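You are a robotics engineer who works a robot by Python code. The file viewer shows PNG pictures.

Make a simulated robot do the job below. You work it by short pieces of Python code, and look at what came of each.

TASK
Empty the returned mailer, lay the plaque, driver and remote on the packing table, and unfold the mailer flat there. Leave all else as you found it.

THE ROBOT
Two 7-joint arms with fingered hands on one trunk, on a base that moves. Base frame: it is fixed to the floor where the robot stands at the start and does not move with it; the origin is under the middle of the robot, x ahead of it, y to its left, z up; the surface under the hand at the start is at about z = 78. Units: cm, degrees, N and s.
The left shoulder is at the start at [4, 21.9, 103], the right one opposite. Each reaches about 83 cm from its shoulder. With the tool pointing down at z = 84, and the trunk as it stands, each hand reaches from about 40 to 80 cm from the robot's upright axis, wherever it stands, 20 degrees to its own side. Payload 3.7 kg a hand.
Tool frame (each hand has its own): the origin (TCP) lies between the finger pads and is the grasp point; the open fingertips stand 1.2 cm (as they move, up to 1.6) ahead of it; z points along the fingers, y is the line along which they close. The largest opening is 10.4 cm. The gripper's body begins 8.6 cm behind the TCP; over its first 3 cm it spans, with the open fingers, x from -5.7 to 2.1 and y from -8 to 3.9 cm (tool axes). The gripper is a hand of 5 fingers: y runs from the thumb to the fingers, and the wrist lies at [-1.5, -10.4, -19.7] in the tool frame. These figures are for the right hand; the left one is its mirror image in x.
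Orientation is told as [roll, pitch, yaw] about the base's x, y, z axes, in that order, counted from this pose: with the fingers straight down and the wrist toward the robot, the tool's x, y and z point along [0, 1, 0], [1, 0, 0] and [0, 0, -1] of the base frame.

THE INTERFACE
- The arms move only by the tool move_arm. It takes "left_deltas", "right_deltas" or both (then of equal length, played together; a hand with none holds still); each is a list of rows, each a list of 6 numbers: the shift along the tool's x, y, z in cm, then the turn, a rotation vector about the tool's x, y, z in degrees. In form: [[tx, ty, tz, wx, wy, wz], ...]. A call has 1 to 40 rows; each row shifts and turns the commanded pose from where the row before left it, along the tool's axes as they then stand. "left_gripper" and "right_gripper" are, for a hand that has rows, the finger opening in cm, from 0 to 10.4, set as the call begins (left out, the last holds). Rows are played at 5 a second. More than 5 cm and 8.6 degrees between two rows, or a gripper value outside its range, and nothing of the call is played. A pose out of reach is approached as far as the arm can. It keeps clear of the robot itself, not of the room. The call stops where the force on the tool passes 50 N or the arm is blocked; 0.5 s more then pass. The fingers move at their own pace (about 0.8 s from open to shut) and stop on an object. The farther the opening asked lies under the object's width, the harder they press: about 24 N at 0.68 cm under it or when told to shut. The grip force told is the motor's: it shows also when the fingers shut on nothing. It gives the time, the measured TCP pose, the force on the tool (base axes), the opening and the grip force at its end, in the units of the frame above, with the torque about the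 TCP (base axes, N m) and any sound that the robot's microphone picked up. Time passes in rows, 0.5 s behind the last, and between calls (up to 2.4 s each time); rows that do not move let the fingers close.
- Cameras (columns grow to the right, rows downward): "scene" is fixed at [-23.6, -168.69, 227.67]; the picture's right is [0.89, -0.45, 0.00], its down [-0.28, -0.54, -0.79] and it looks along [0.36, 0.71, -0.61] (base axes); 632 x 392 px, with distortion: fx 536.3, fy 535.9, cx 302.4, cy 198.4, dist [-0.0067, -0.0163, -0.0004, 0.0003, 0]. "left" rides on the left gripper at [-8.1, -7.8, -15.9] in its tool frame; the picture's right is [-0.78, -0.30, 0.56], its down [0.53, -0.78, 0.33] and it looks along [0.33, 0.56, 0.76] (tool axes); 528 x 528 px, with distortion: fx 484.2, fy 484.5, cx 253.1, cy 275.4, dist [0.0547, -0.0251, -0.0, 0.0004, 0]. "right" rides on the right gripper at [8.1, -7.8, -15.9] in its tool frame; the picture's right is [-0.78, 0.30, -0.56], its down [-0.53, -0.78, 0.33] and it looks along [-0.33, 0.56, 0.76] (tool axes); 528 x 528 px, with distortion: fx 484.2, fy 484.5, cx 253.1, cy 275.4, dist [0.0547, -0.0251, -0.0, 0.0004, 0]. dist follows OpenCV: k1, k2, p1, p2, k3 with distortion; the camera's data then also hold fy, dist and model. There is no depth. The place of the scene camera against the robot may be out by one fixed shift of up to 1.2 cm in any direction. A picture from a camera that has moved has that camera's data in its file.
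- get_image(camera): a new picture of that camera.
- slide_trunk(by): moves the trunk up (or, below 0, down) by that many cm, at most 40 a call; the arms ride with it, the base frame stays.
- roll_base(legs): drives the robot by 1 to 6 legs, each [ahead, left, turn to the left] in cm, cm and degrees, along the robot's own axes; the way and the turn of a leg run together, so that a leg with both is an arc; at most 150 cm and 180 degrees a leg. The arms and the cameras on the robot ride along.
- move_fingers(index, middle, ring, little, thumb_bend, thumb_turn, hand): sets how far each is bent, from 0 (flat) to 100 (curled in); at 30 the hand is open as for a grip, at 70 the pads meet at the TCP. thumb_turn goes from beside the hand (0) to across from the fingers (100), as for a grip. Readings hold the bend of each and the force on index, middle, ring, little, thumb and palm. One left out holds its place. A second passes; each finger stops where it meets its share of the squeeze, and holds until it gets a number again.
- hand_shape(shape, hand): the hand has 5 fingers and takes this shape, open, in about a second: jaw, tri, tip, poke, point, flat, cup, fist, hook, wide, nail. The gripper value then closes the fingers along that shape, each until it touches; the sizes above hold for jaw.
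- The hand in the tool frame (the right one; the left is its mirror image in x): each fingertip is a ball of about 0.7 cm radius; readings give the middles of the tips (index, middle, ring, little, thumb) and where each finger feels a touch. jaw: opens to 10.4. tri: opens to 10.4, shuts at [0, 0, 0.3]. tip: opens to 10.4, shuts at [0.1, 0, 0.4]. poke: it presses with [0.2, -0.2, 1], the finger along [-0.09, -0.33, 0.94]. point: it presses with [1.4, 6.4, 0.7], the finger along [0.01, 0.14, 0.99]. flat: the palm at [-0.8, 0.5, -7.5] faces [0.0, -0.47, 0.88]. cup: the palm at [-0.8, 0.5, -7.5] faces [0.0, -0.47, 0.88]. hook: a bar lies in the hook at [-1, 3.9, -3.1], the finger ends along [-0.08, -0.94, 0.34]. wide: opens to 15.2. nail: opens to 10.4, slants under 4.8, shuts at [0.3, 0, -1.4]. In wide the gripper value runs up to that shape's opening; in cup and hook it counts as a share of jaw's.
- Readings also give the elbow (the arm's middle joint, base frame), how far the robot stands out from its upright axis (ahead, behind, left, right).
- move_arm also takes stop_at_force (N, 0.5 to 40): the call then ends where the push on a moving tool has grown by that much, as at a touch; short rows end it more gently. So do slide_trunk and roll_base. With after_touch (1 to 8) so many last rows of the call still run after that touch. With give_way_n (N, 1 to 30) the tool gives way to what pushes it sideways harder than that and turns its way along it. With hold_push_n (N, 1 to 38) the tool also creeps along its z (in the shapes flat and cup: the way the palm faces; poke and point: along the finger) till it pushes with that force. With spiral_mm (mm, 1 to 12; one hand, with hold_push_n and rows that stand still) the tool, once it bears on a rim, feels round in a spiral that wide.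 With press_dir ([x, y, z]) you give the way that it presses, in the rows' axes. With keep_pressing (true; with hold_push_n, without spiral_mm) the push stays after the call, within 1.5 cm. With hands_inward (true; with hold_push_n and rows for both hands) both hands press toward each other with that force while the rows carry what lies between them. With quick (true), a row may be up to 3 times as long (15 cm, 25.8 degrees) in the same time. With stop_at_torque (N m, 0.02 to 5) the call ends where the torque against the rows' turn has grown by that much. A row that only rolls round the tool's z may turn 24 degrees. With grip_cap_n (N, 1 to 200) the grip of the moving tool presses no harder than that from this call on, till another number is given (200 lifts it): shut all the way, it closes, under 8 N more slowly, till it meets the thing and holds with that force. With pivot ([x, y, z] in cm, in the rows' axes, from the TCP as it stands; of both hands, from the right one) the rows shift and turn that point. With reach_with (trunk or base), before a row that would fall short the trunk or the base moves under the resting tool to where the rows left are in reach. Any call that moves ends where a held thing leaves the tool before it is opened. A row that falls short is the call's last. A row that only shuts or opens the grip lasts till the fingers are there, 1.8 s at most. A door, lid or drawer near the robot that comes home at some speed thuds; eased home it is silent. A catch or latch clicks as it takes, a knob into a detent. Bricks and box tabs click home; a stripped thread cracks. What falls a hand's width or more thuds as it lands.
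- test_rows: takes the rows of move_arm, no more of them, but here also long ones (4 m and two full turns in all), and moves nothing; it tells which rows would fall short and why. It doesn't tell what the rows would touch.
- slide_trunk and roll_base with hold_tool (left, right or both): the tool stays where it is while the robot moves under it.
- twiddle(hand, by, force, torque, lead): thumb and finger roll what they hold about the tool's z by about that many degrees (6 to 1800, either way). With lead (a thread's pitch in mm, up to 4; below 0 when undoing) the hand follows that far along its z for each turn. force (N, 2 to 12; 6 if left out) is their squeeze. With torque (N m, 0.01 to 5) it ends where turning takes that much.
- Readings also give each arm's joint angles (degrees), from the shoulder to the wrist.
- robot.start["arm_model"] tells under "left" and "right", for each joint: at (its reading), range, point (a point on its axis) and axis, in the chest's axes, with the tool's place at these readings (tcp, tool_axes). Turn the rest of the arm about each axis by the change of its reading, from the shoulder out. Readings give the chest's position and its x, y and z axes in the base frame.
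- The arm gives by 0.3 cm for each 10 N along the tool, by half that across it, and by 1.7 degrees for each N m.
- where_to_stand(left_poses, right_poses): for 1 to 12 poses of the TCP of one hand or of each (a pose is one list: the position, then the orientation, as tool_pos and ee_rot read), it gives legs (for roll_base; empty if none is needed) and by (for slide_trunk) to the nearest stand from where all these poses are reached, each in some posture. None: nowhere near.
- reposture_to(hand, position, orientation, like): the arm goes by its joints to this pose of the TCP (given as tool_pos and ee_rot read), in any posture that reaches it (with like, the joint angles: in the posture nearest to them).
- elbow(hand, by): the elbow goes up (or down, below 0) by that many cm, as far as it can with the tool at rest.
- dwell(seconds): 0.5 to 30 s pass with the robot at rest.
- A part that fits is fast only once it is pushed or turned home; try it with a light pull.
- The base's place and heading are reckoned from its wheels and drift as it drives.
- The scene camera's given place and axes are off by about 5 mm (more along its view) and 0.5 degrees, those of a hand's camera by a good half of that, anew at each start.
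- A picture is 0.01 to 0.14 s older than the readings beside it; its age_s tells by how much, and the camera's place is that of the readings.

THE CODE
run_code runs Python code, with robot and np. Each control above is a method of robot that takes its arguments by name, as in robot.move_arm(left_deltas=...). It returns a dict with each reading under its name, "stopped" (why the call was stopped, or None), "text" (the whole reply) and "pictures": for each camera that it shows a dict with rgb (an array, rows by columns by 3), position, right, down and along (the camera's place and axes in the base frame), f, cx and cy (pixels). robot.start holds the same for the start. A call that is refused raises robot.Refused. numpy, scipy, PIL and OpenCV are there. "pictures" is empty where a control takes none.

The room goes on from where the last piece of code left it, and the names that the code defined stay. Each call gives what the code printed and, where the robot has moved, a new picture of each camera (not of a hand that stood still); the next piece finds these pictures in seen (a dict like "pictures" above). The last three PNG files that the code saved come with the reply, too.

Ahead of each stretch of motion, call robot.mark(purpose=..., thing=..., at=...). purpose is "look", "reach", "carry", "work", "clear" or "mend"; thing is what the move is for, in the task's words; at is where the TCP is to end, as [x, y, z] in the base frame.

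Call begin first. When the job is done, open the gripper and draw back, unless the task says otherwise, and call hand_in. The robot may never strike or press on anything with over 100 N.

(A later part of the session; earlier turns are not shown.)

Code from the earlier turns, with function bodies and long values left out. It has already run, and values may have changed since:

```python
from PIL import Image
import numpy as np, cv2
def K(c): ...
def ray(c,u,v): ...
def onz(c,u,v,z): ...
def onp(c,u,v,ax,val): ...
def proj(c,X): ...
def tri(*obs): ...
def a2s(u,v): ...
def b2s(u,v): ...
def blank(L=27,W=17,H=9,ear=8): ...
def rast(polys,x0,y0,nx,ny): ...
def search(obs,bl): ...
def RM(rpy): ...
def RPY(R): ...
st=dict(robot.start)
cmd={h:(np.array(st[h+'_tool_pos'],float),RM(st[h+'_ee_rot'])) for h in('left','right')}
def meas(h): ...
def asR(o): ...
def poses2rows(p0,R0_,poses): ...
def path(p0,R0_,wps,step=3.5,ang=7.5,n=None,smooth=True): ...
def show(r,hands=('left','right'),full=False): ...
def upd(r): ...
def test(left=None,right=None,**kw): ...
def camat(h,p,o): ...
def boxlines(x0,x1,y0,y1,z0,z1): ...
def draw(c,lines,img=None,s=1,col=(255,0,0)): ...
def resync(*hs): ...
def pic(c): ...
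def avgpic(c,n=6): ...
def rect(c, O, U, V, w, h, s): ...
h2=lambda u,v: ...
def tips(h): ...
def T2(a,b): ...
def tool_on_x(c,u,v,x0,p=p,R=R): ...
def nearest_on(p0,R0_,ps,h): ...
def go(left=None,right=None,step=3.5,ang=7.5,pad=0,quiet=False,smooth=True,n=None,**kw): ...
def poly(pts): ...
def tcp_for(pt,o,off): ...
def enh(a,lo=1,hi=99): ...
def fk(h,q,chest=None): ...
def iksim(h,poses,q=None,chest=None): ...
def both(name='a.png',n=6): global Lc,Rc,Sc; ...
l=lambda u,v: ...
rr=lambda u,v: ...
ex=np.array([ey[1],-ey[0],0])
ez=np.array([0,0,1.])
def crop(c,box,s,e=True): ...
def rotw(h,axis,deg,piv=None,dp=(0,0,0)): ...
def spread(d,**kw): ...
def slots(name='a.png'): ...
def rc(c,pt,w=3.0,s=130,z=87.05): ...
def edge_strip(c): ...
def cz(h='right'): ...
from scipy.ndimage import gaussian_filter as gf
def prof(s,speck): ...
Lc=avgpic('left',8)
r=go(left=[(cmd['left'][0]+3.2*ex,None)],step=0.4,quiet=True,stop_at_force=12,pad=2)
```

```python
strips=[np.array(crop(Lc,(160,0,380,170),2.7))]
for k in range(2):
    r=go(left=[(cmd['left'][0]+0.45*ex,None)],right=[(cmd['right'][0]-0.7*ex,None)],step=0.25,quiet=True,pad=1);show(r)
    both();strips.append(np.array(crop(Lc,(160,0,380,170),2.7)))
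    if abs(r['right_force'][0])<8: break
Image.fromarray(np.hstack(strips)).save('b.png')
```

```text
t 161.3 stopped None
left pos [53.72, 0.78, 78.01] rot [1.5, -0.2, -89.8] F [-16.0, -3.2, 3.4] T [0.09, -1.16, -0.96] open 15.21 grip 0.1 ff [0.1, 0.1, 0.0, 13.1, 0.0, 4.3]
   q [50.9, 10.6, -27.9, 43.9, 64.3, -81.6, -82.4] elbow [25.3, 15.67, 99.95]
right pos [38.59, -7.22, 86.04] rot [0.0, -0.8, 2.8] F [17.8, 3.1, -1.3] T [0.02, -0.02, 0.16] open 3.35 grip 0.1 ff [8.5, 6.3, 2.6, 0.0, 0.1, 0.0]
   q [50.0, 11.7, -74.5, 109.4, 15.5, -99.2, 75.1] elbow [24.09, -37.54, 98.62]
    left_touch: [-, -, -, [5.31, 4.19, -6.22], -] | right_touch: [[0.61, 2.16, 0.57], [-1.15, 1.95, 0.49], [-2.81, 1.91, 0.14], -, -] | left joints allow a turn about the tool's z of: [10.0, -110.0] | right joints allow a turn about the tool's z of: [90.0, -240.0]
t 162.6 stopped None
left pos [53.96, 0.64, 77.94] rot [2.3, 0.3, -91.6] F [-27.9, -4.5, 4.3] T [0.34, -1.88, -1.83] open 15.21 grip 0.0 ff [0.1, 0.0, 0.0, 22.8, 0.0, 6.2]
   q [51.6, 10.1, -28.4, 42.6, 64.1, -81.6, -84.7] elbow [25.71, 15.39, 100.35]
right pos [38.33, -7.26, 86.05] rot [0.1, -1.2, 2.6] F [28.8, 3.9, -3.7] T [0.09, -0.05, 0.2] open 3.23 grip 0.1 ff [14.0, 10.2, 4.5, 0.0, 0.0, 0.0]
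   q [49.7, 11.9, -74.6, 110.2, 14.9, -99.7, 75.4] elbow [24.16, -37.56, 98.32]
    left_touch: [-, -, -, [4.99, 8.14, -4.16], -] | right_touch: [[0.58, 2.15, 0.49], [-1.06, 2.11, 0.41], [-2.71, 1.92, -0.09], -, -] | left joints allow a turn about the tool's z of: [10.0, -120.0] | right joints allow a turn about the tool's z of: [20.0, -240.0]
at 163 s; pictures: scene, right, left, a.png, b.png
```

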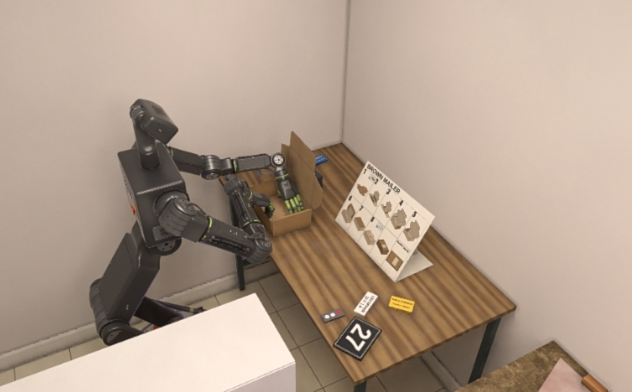

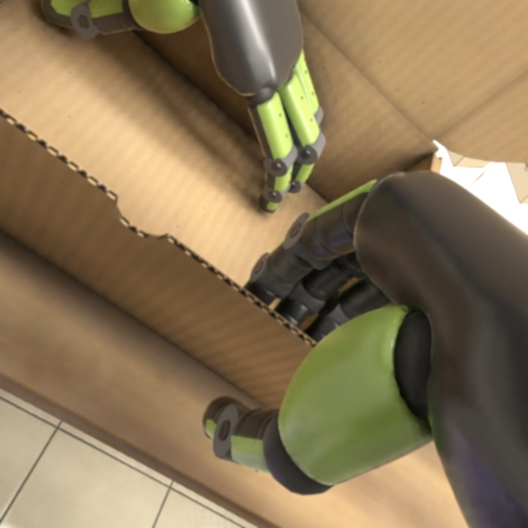

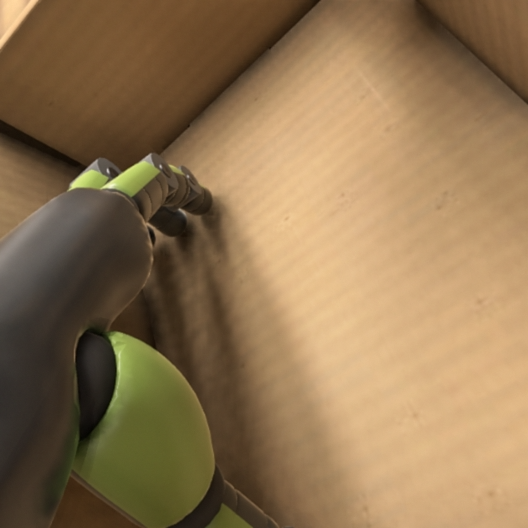

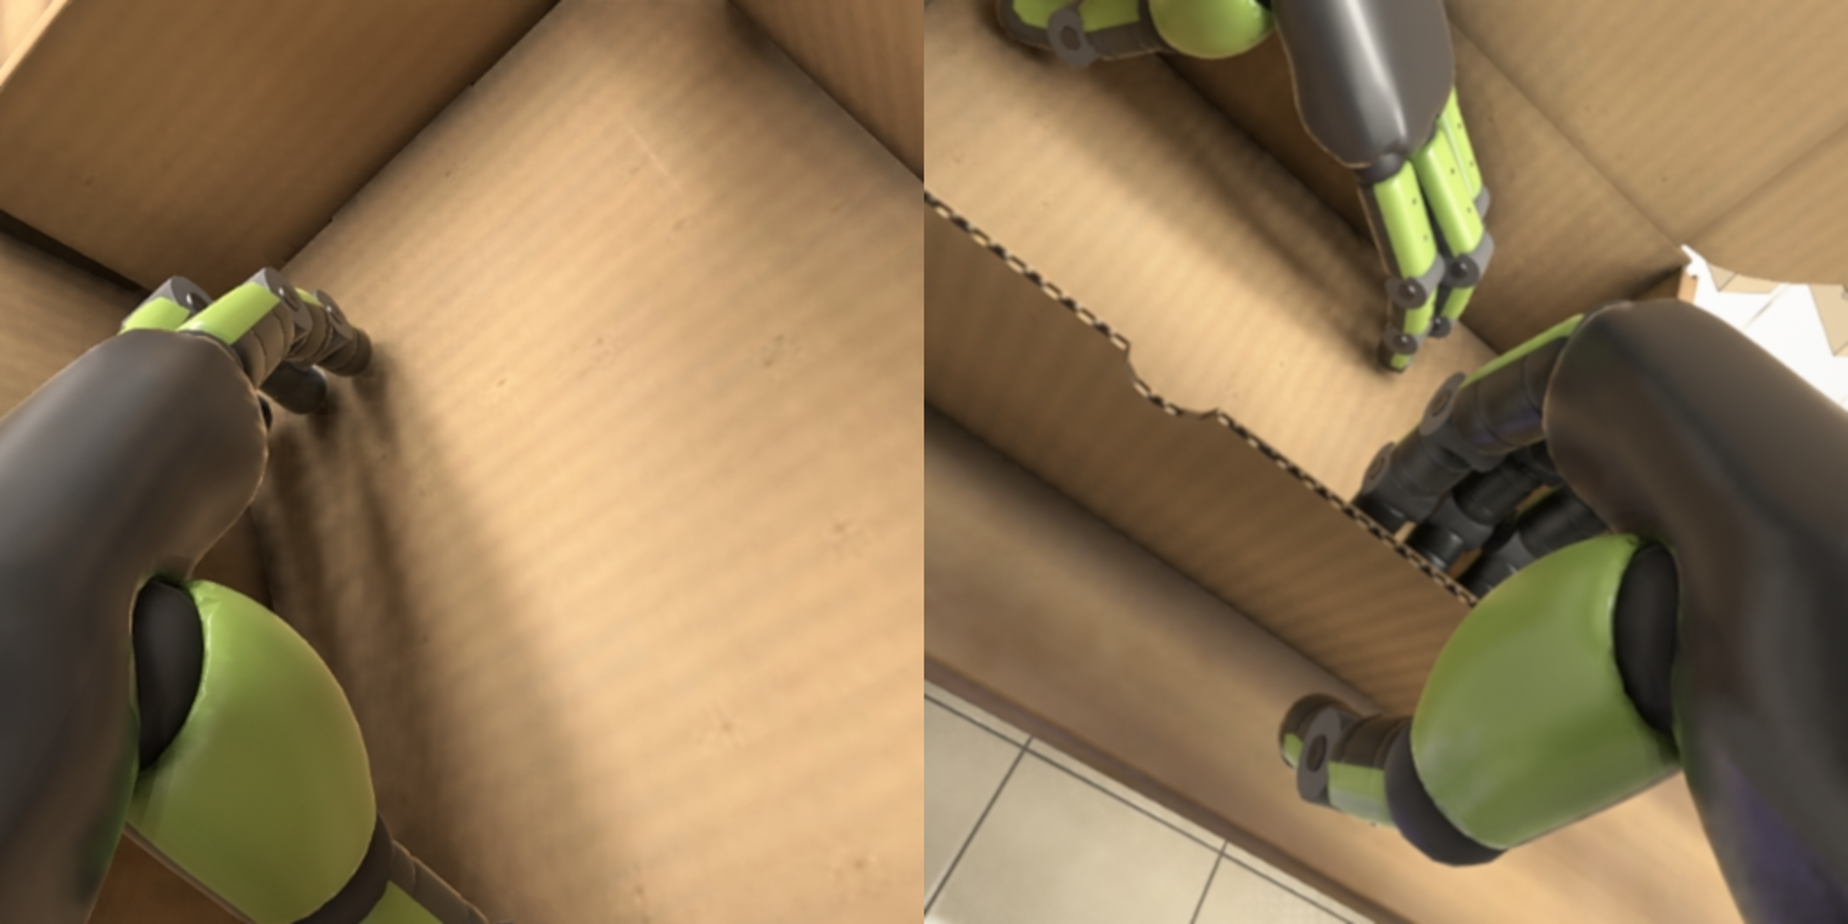

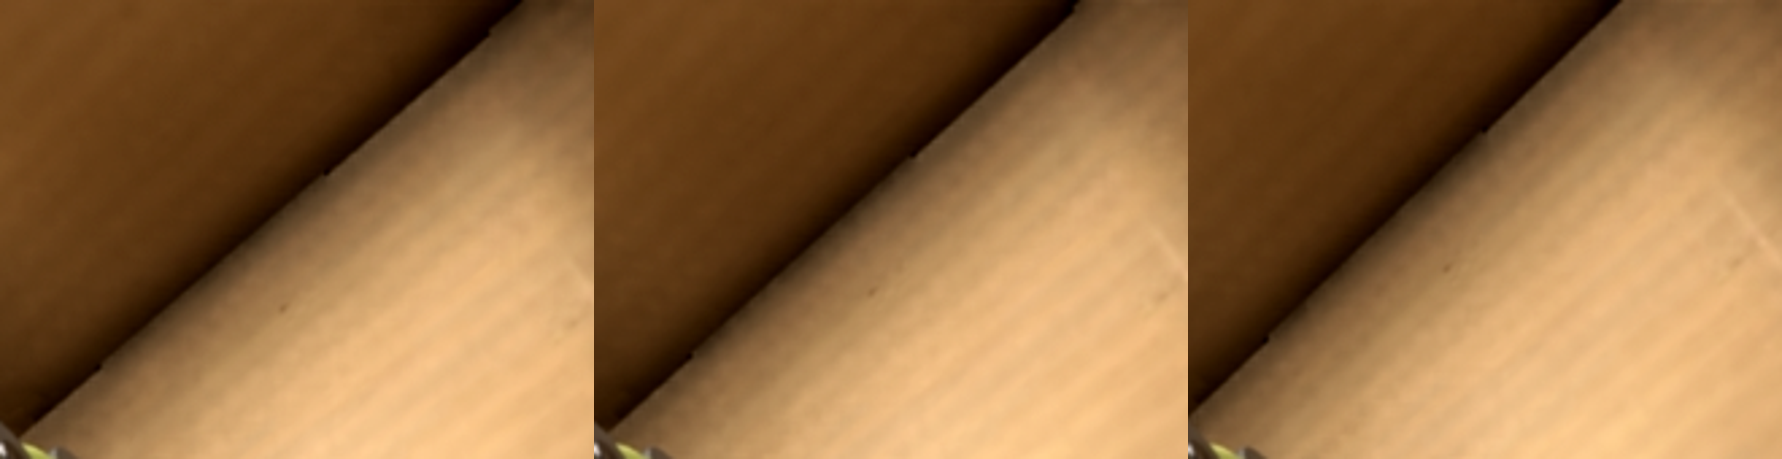

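```python
from scipy.ndimage import map_coordinates as mc
def prof2(s,c1,c2,speck):
    g=s.astype(float).mean(2);c1=np.array(c1,float);c2=np.array(c2,float);L=np.linalg.norm(c2-c1);t=(c2-c1)/L;n=np.array([t[1],-t[0]])
    x0,y0=speck;w=g[y0-10:y0+11,x0-10:x0+11];w=gf(w,1.5)-gf(w,6);w2=cv2.resize(w,None,fx=8,fy=8,interpolation=cv2.INTER_CUBIC);iy,ix=np.unravel_index(w2.argmin(),w2.shape);sp=np.array([x0-10+(ix+.5)/8-.5,y0-10+(iy+.5)/8-.5])
    out=[]
    for a,b in((-0.25,-0.06),(0.1,0.45),(0.55,0.9),(1.08,1.4)):
        ss=np.linspace(a,b,60)*L;nn=np.arange(-15,15,.1)
        Pq=c1[None,None]+ss[:,None,None]*t+nn[None,:,None]*n
        p=mc(g,[Pq[...,1],Pq[...,0]],order=1).mean(0);d=np.gradient(gf(p,12));out.append(round(nn[d.argmin()]-(sp-c1)@n,2))
    return round(L),out
print(prof2(strips[0],(100,367),(326,173),(284,308)),prof2(strips[1],(97,355),(320,156),(278,292)),prof2(strips[2],(80,339),(297,131),(259,268)))
Lc=avgpic('left',20);Rc=avgpic('right',20)
Image.fromarray(np.hstack([np.array(crop(Lc,(0,0,160,200),5)),np.array(crop(Rc,(380,100,490,200),10,False))])).save('a.png')
```

```text
(298, [np.float64(73.0), np.float64(76.0), np.float64(75.8), np.float64(72.1)]) (299, [np.float64(70.32), np.float64(74.32), np.float64(75.12), np.float64(72.62)]) (301, [np.float64(71.26), np.float64(74.86), np.float64(75.16), np.float64(71.46)])
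at 163 s; pictures: a.png
```

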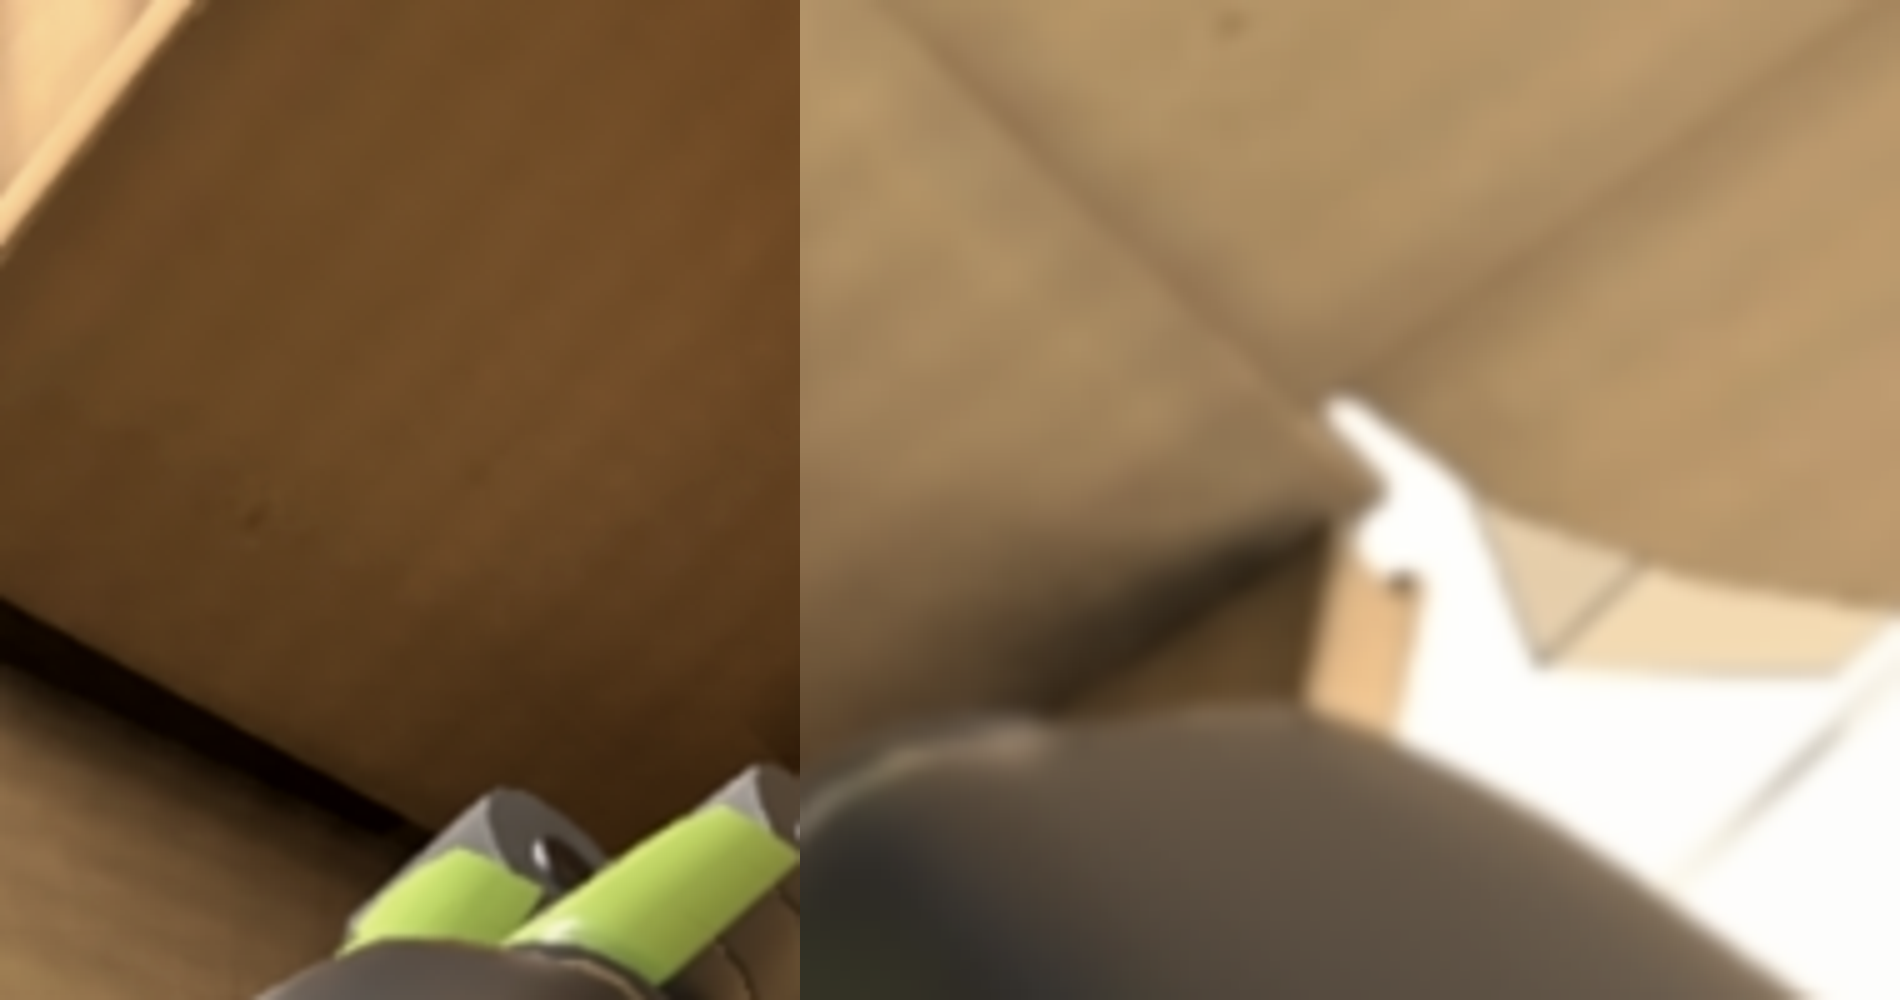

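```python
robot.mark(purpose='reach',thing='side walls of the mailer',at=[49.5,-15,88])
r=go(left=[(cmd['left'][0]-2.2*ex,None)],right=[(cmd['right'][0]+2.2*ex,None)],step=0.75,quiet=True)
r=go(left=[((50,0.8,79.5),None,1.5),((49,1.5,89.5),None,2.5),((48.4,12.4,91.5),(0,0,-87))],right=[((40.3,-7.2,90),None,1.5),((43,-12,91),(0,0,35)),((49.5,-13.8,91.5),(0,0,93))])
both()
Lc=avgpic('left',15);Rc=avgpic('right',15)
Image.fromarray(np.hstack([np.array(crop(Lc,(430,265,528,355),9,False)),np.array(crop(Rc,(0,225,98,315),9,False))])).save('b.png')
```

```text
t 167.4 stopped None
left pos [48.67, 12.33, 91.56] rot [-0.4, 0.1, -87.2] F [0.0, -0.2, 0.0] T [0.0, -0.01, 0.0] open 15.21 grip 0.0 ff [0.1, 0.0, 0.0, 0.0, 0.0, 0.0]
   q [47.8, 28.9, -18.7, 73.7, 73.8, -102.8, -66.4] elbow [22.29, 25.76, 101.04]
right pos [49.84, -13.67, 91.18] rot [-0.1, 0.0, 92.8] F [-0.6, -0.4, 0.0] T [-0.01, -0.03, 0.02] open 3.1 grip 0.0 ff [0.0, 0.0, 0.0, 0.0, 0.1, 0.0]
   q [67.4, 19.4, -62.7, 68.1, 91.7, -75.4, -53.2] elbow [28.58, -41.99, 107.65]
    left joints allow a turn about the tool's z of: [110.0, -170.0] | right joints allow a turn about the tool's z of: [210.0, -50.0]
at 167 s; pictures: scene, right, left, a.png, b.png
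```

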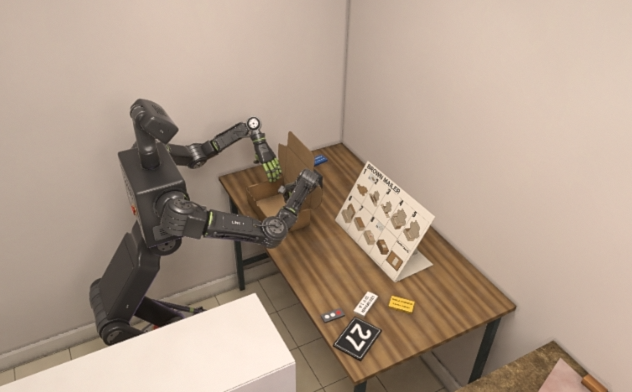

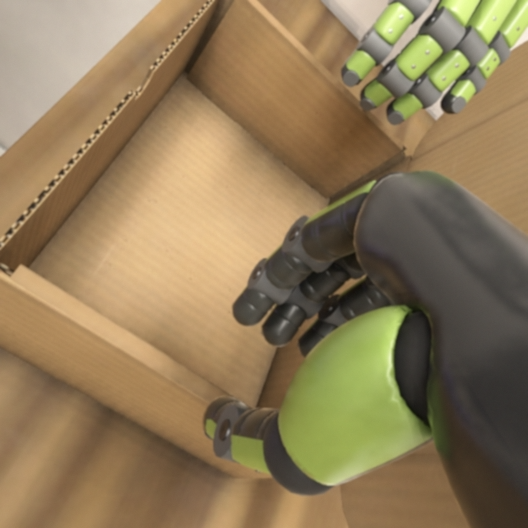

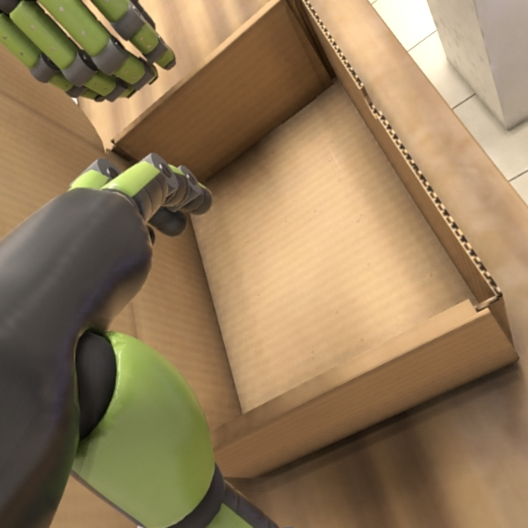

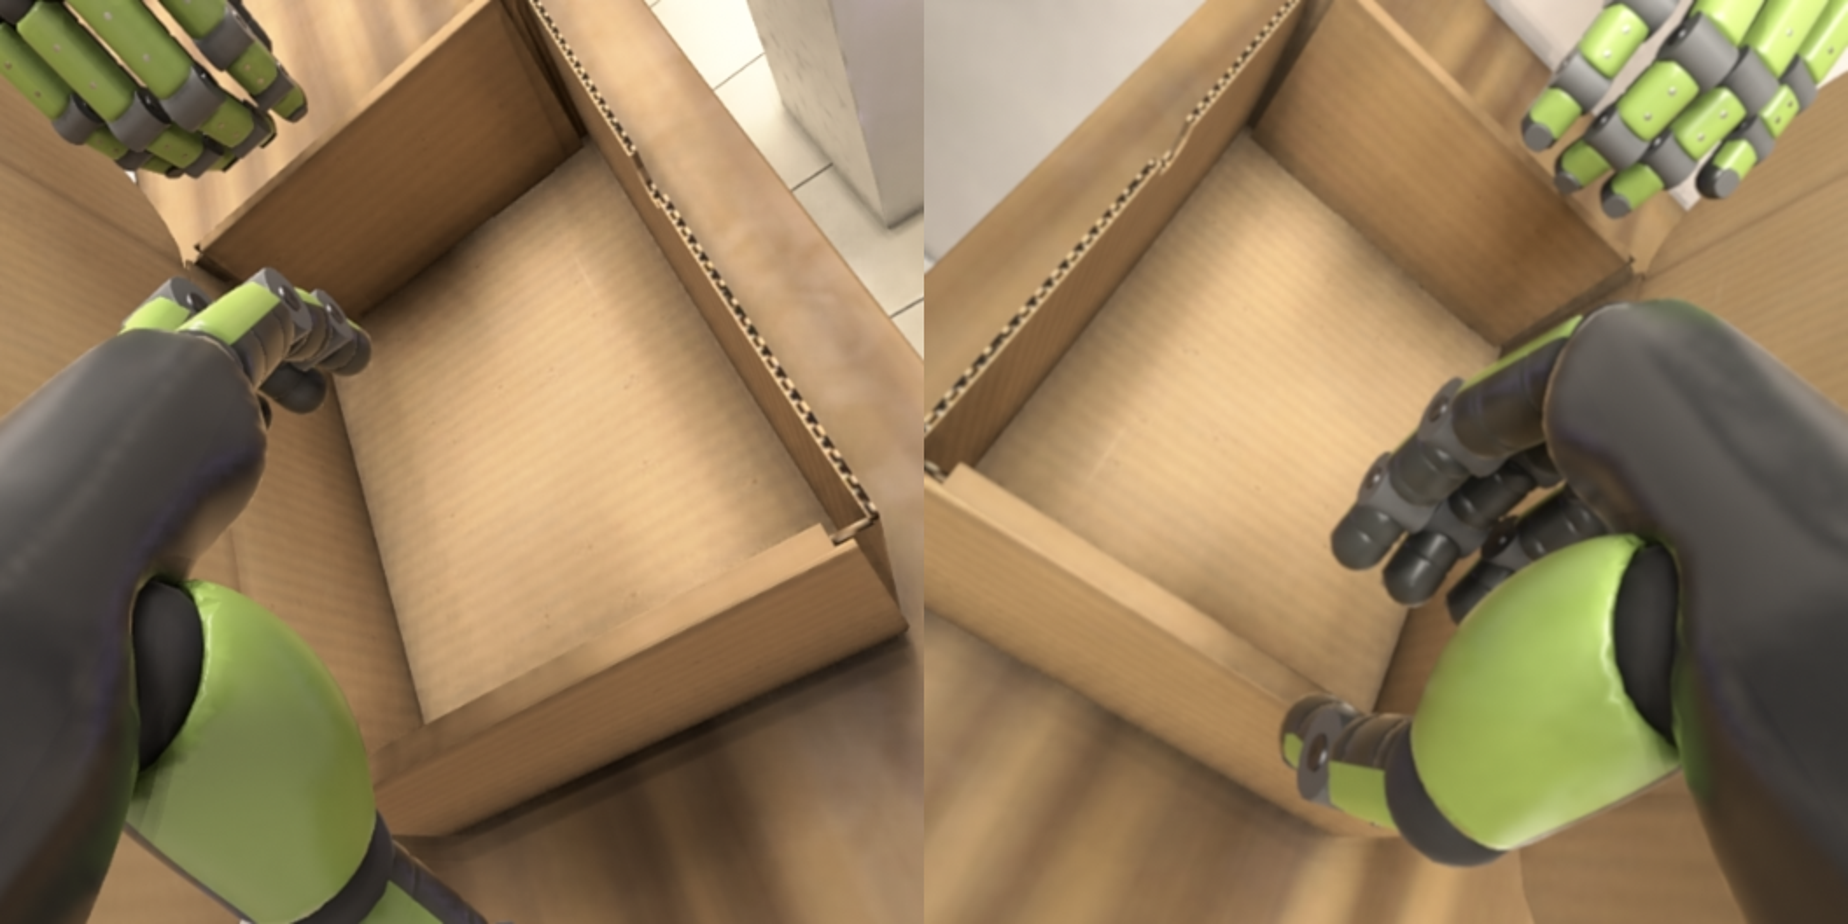

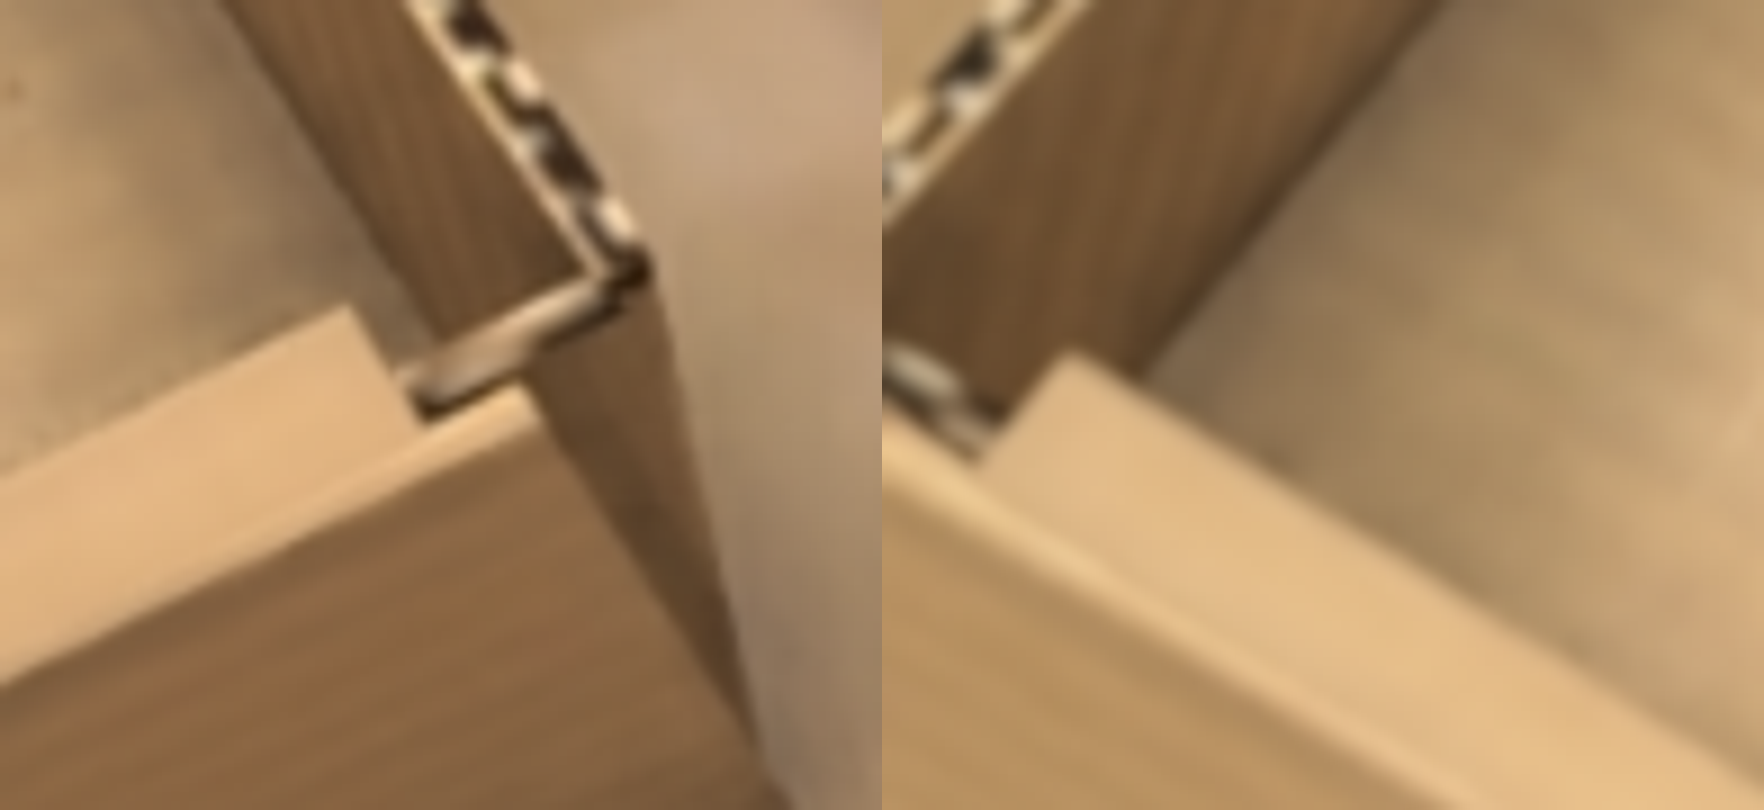

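```python
L25,R25=Lc,Rc
Image.fromarray(np.hstack([np.array(crop(Lc,(85,120,175,210),10)),np.array(crop(Rc,(340,125,430,215),10))])).save('a.png')
print('R wall',[onz(Rc,*rr(*q),87.05) for q in[(961,464),(1275,655)]],[onz(Lc,*l(*q),87.05) for q in[(203,258),(497,0)]])
print('L wall',[onz(Lc,*l(*q),87.05) for q in[(820,523),(855,539),(426,725)]],[onz(Rc,*rr(*q),87.05) for q in[(1625,268)]])
print('floor',onz(Lc,*l(338,400),78.25),onz(Lc,*l(426,722),78.25),onz(Lc,*l(583,146),78.25),onz(Rc,*rr(1497,345),78.25),onz(Rc,*rr(1378,705),78.25),onz(Rc,*rr(1252,135),78.25))
print('crease',onz(Lc,*l(228,535),86.8),onz(Lc,*l(243,600),86.8),onz(Lc,*l(187,264),86.8))
```

```text
R wall [array([ 40.91, -13.29,  87.05]), array([ 49.89, -13.07,  87.05])] [array([ 57.62, -12.41,  87.05]), array([ 41.01, -12.72,  87.05])]
L wall [array([40.65, 12.05, 87.05]), array([40.2 , 12.75, 87.05]), array([52.38, 12.18, 87.05])] [array([57.61, 12.15, 87.05])]
floor [57.91 -8.77 78.25] [57.64  8.81 78.25] [ 41.31 -13.04  78.25] [57.51 12.77 78.25] [58.24 -8.67 78.25] [41.03 12.37 78.25]
crease [58.82  2.03 86.8 ] [58.57  4.95 86.8 ] [ 58.84 -13.27  86.8 ]
at 167 s; pictures: a.png
```

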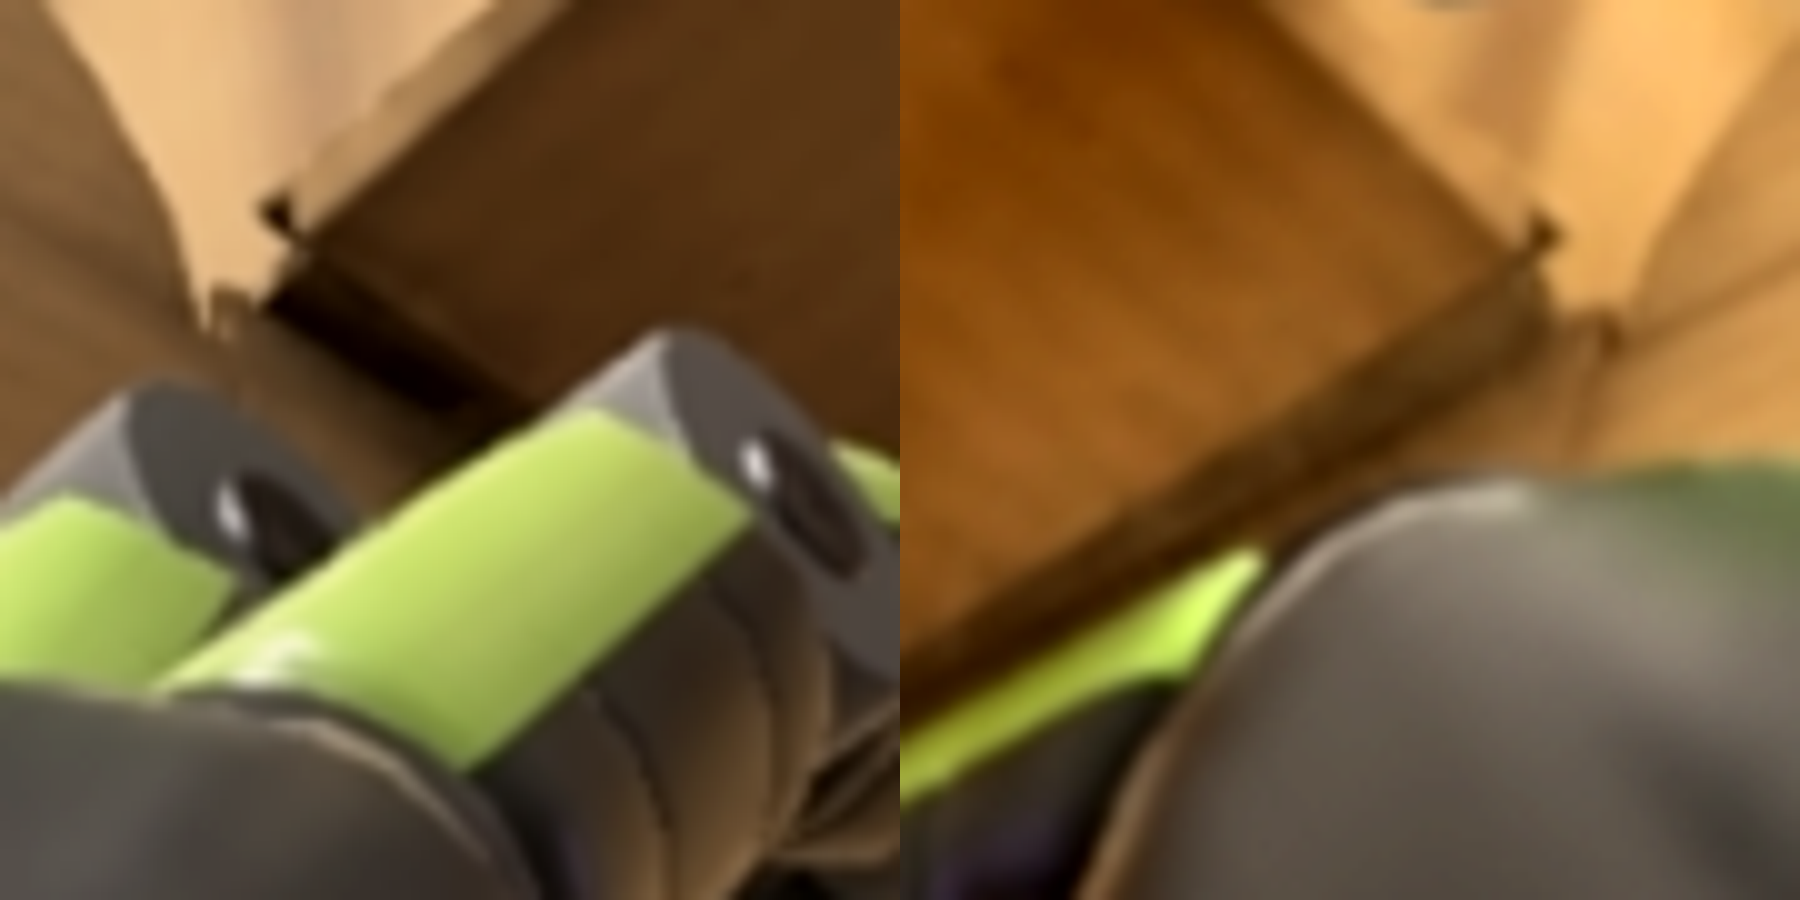

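```python
import inspect
both('now.png')
show(st,['left','right']) if False else None
print(st.keys())
```

```text
dict_keys(['stopped', 'text', 't', 'left_tool_pos', 'left_ee_rot', 'left_force', 'left_ft_torque', 'left_opening', 'left_grip_force', 'left_shape', 'left_bend', 'left_finger forces', 'left_fingertips', 'left_joint angles', 'left_elbow', 'right_tool_pos', 'right_ee_rot', 'right_force', 'right_ft_torque', 'right_opening', 'right_grip_force', 'right_shape', 'right_bend', 'right_finger forces', 'right_fingertips', 'right_joint angles', 'right_elbow', 'trunk travel left (down, up)', 'robot x, y, heading', 'stands out', 'chest position', 'chest axes', 'pictures', 'arm_model', "right joints allow a turn about the tool's z of", 'right_touch', 'stopped in row 7 (right hand)', 'stopped in row 3 (right hand)', 'stopped in row 6 (right hand)', 'left_mean force', 'right_mean force', 'stopped in row 9 (right hand)', 'stopped in row 8 (right hand)', 'stopped in row 5 (right hand)', "left joints allow a turn about the tool's z of", 'left_touch', 'stopped in row 5 (left hand)', 'left_still pressing with'])
at 167 s; pictures: now.png
```

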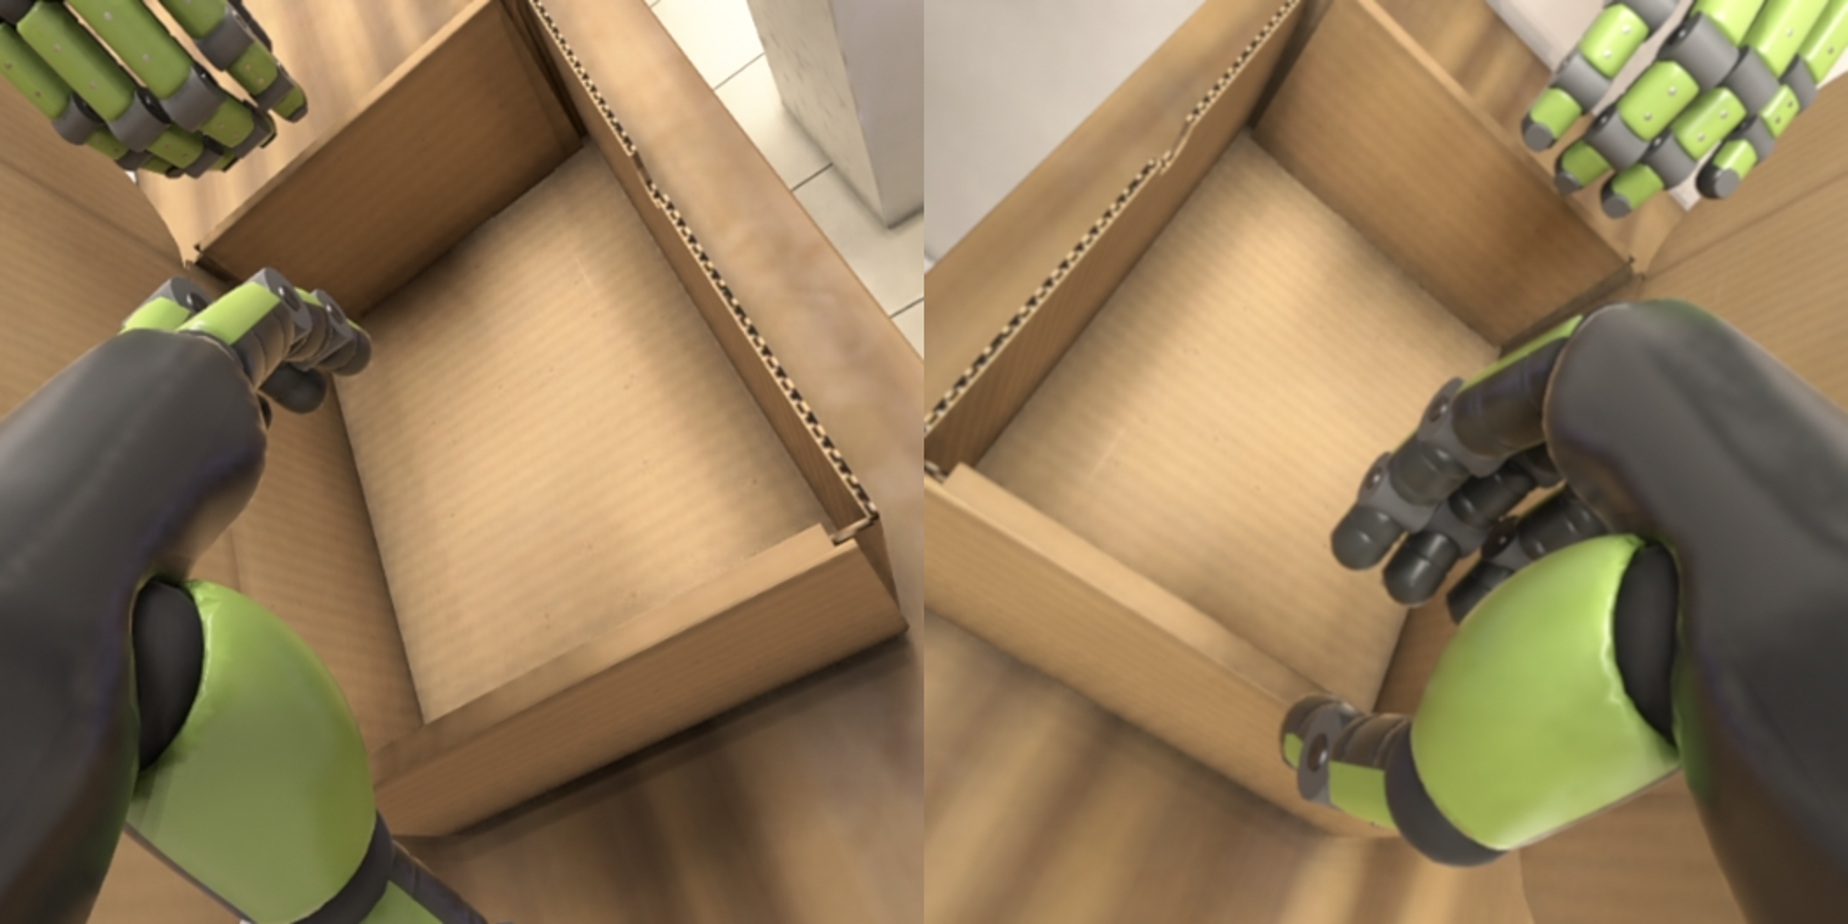

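```python
from PIL import Image
import cv2
S=avgpic('scene',6)
im=Image.fromarray(np.clip(S['rgb'],0,255).astype(np.uint8)).resize((632*3,392*3),Image.LANCZOS); im.save('s.png')
a=crop(Lc,(80,0,360,200),5); 
print(type(a))
def sv(a,name):
    if isinstance(a,np.ndarray): a=Image.fromarray(np.clip(a,0,255).astype(np.uint8))
    a.save(name)
sv(a,'l.png')
sv(crop(Rc,(160,0,440,220),5),'r.png')
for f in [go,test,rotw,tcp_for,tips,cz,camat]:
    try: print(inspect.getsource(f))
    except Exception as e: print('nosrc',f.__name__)
```

```text
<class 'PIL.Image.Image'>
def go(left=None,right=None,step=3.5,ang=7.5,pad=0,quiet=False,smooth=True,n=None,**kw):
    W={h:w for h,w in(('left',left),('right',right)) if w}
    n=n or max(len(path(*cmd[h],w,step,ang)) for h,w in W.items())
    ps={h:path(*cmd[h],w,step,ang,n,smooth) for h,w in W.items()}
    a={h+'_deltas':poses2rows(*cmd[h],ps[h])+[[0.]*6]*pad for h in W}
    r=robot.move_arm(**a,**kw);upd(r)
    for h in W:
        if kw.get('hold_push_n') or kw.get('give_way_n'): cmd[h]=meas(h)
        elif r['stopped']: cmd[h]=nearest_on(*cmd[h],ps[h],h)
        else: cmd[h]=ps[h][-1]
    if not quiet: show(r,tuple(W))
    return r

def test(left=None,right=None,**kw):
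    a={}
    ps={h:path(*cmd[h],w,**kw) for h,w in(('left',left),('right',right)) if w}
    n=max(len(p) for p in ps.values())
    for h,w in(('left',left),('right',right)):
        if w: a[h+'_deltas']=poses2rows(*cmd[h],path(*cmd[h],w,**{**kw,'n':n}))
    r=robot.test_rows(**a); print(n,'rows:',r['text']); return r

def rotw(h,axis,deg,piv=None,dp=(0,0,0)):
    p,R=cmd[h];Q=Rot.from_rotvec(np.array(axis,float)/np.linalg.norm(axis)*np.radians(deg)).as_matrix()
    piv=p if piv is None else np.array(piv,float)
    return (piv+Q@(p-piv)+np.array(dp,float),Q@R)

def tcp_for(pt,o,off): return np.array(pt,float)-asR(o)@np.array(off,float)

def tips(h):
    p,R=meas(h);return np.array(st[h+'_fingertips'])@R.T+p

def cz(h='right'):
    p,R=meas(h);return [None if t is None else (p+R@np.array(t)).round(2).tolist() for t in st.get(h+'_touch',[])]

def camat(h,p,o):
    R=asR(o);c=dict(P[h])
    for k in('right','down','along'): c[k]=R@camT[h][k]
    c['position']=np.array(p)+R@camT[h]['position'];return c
at 167 s; pictures: s.png, l.png, r.png
```

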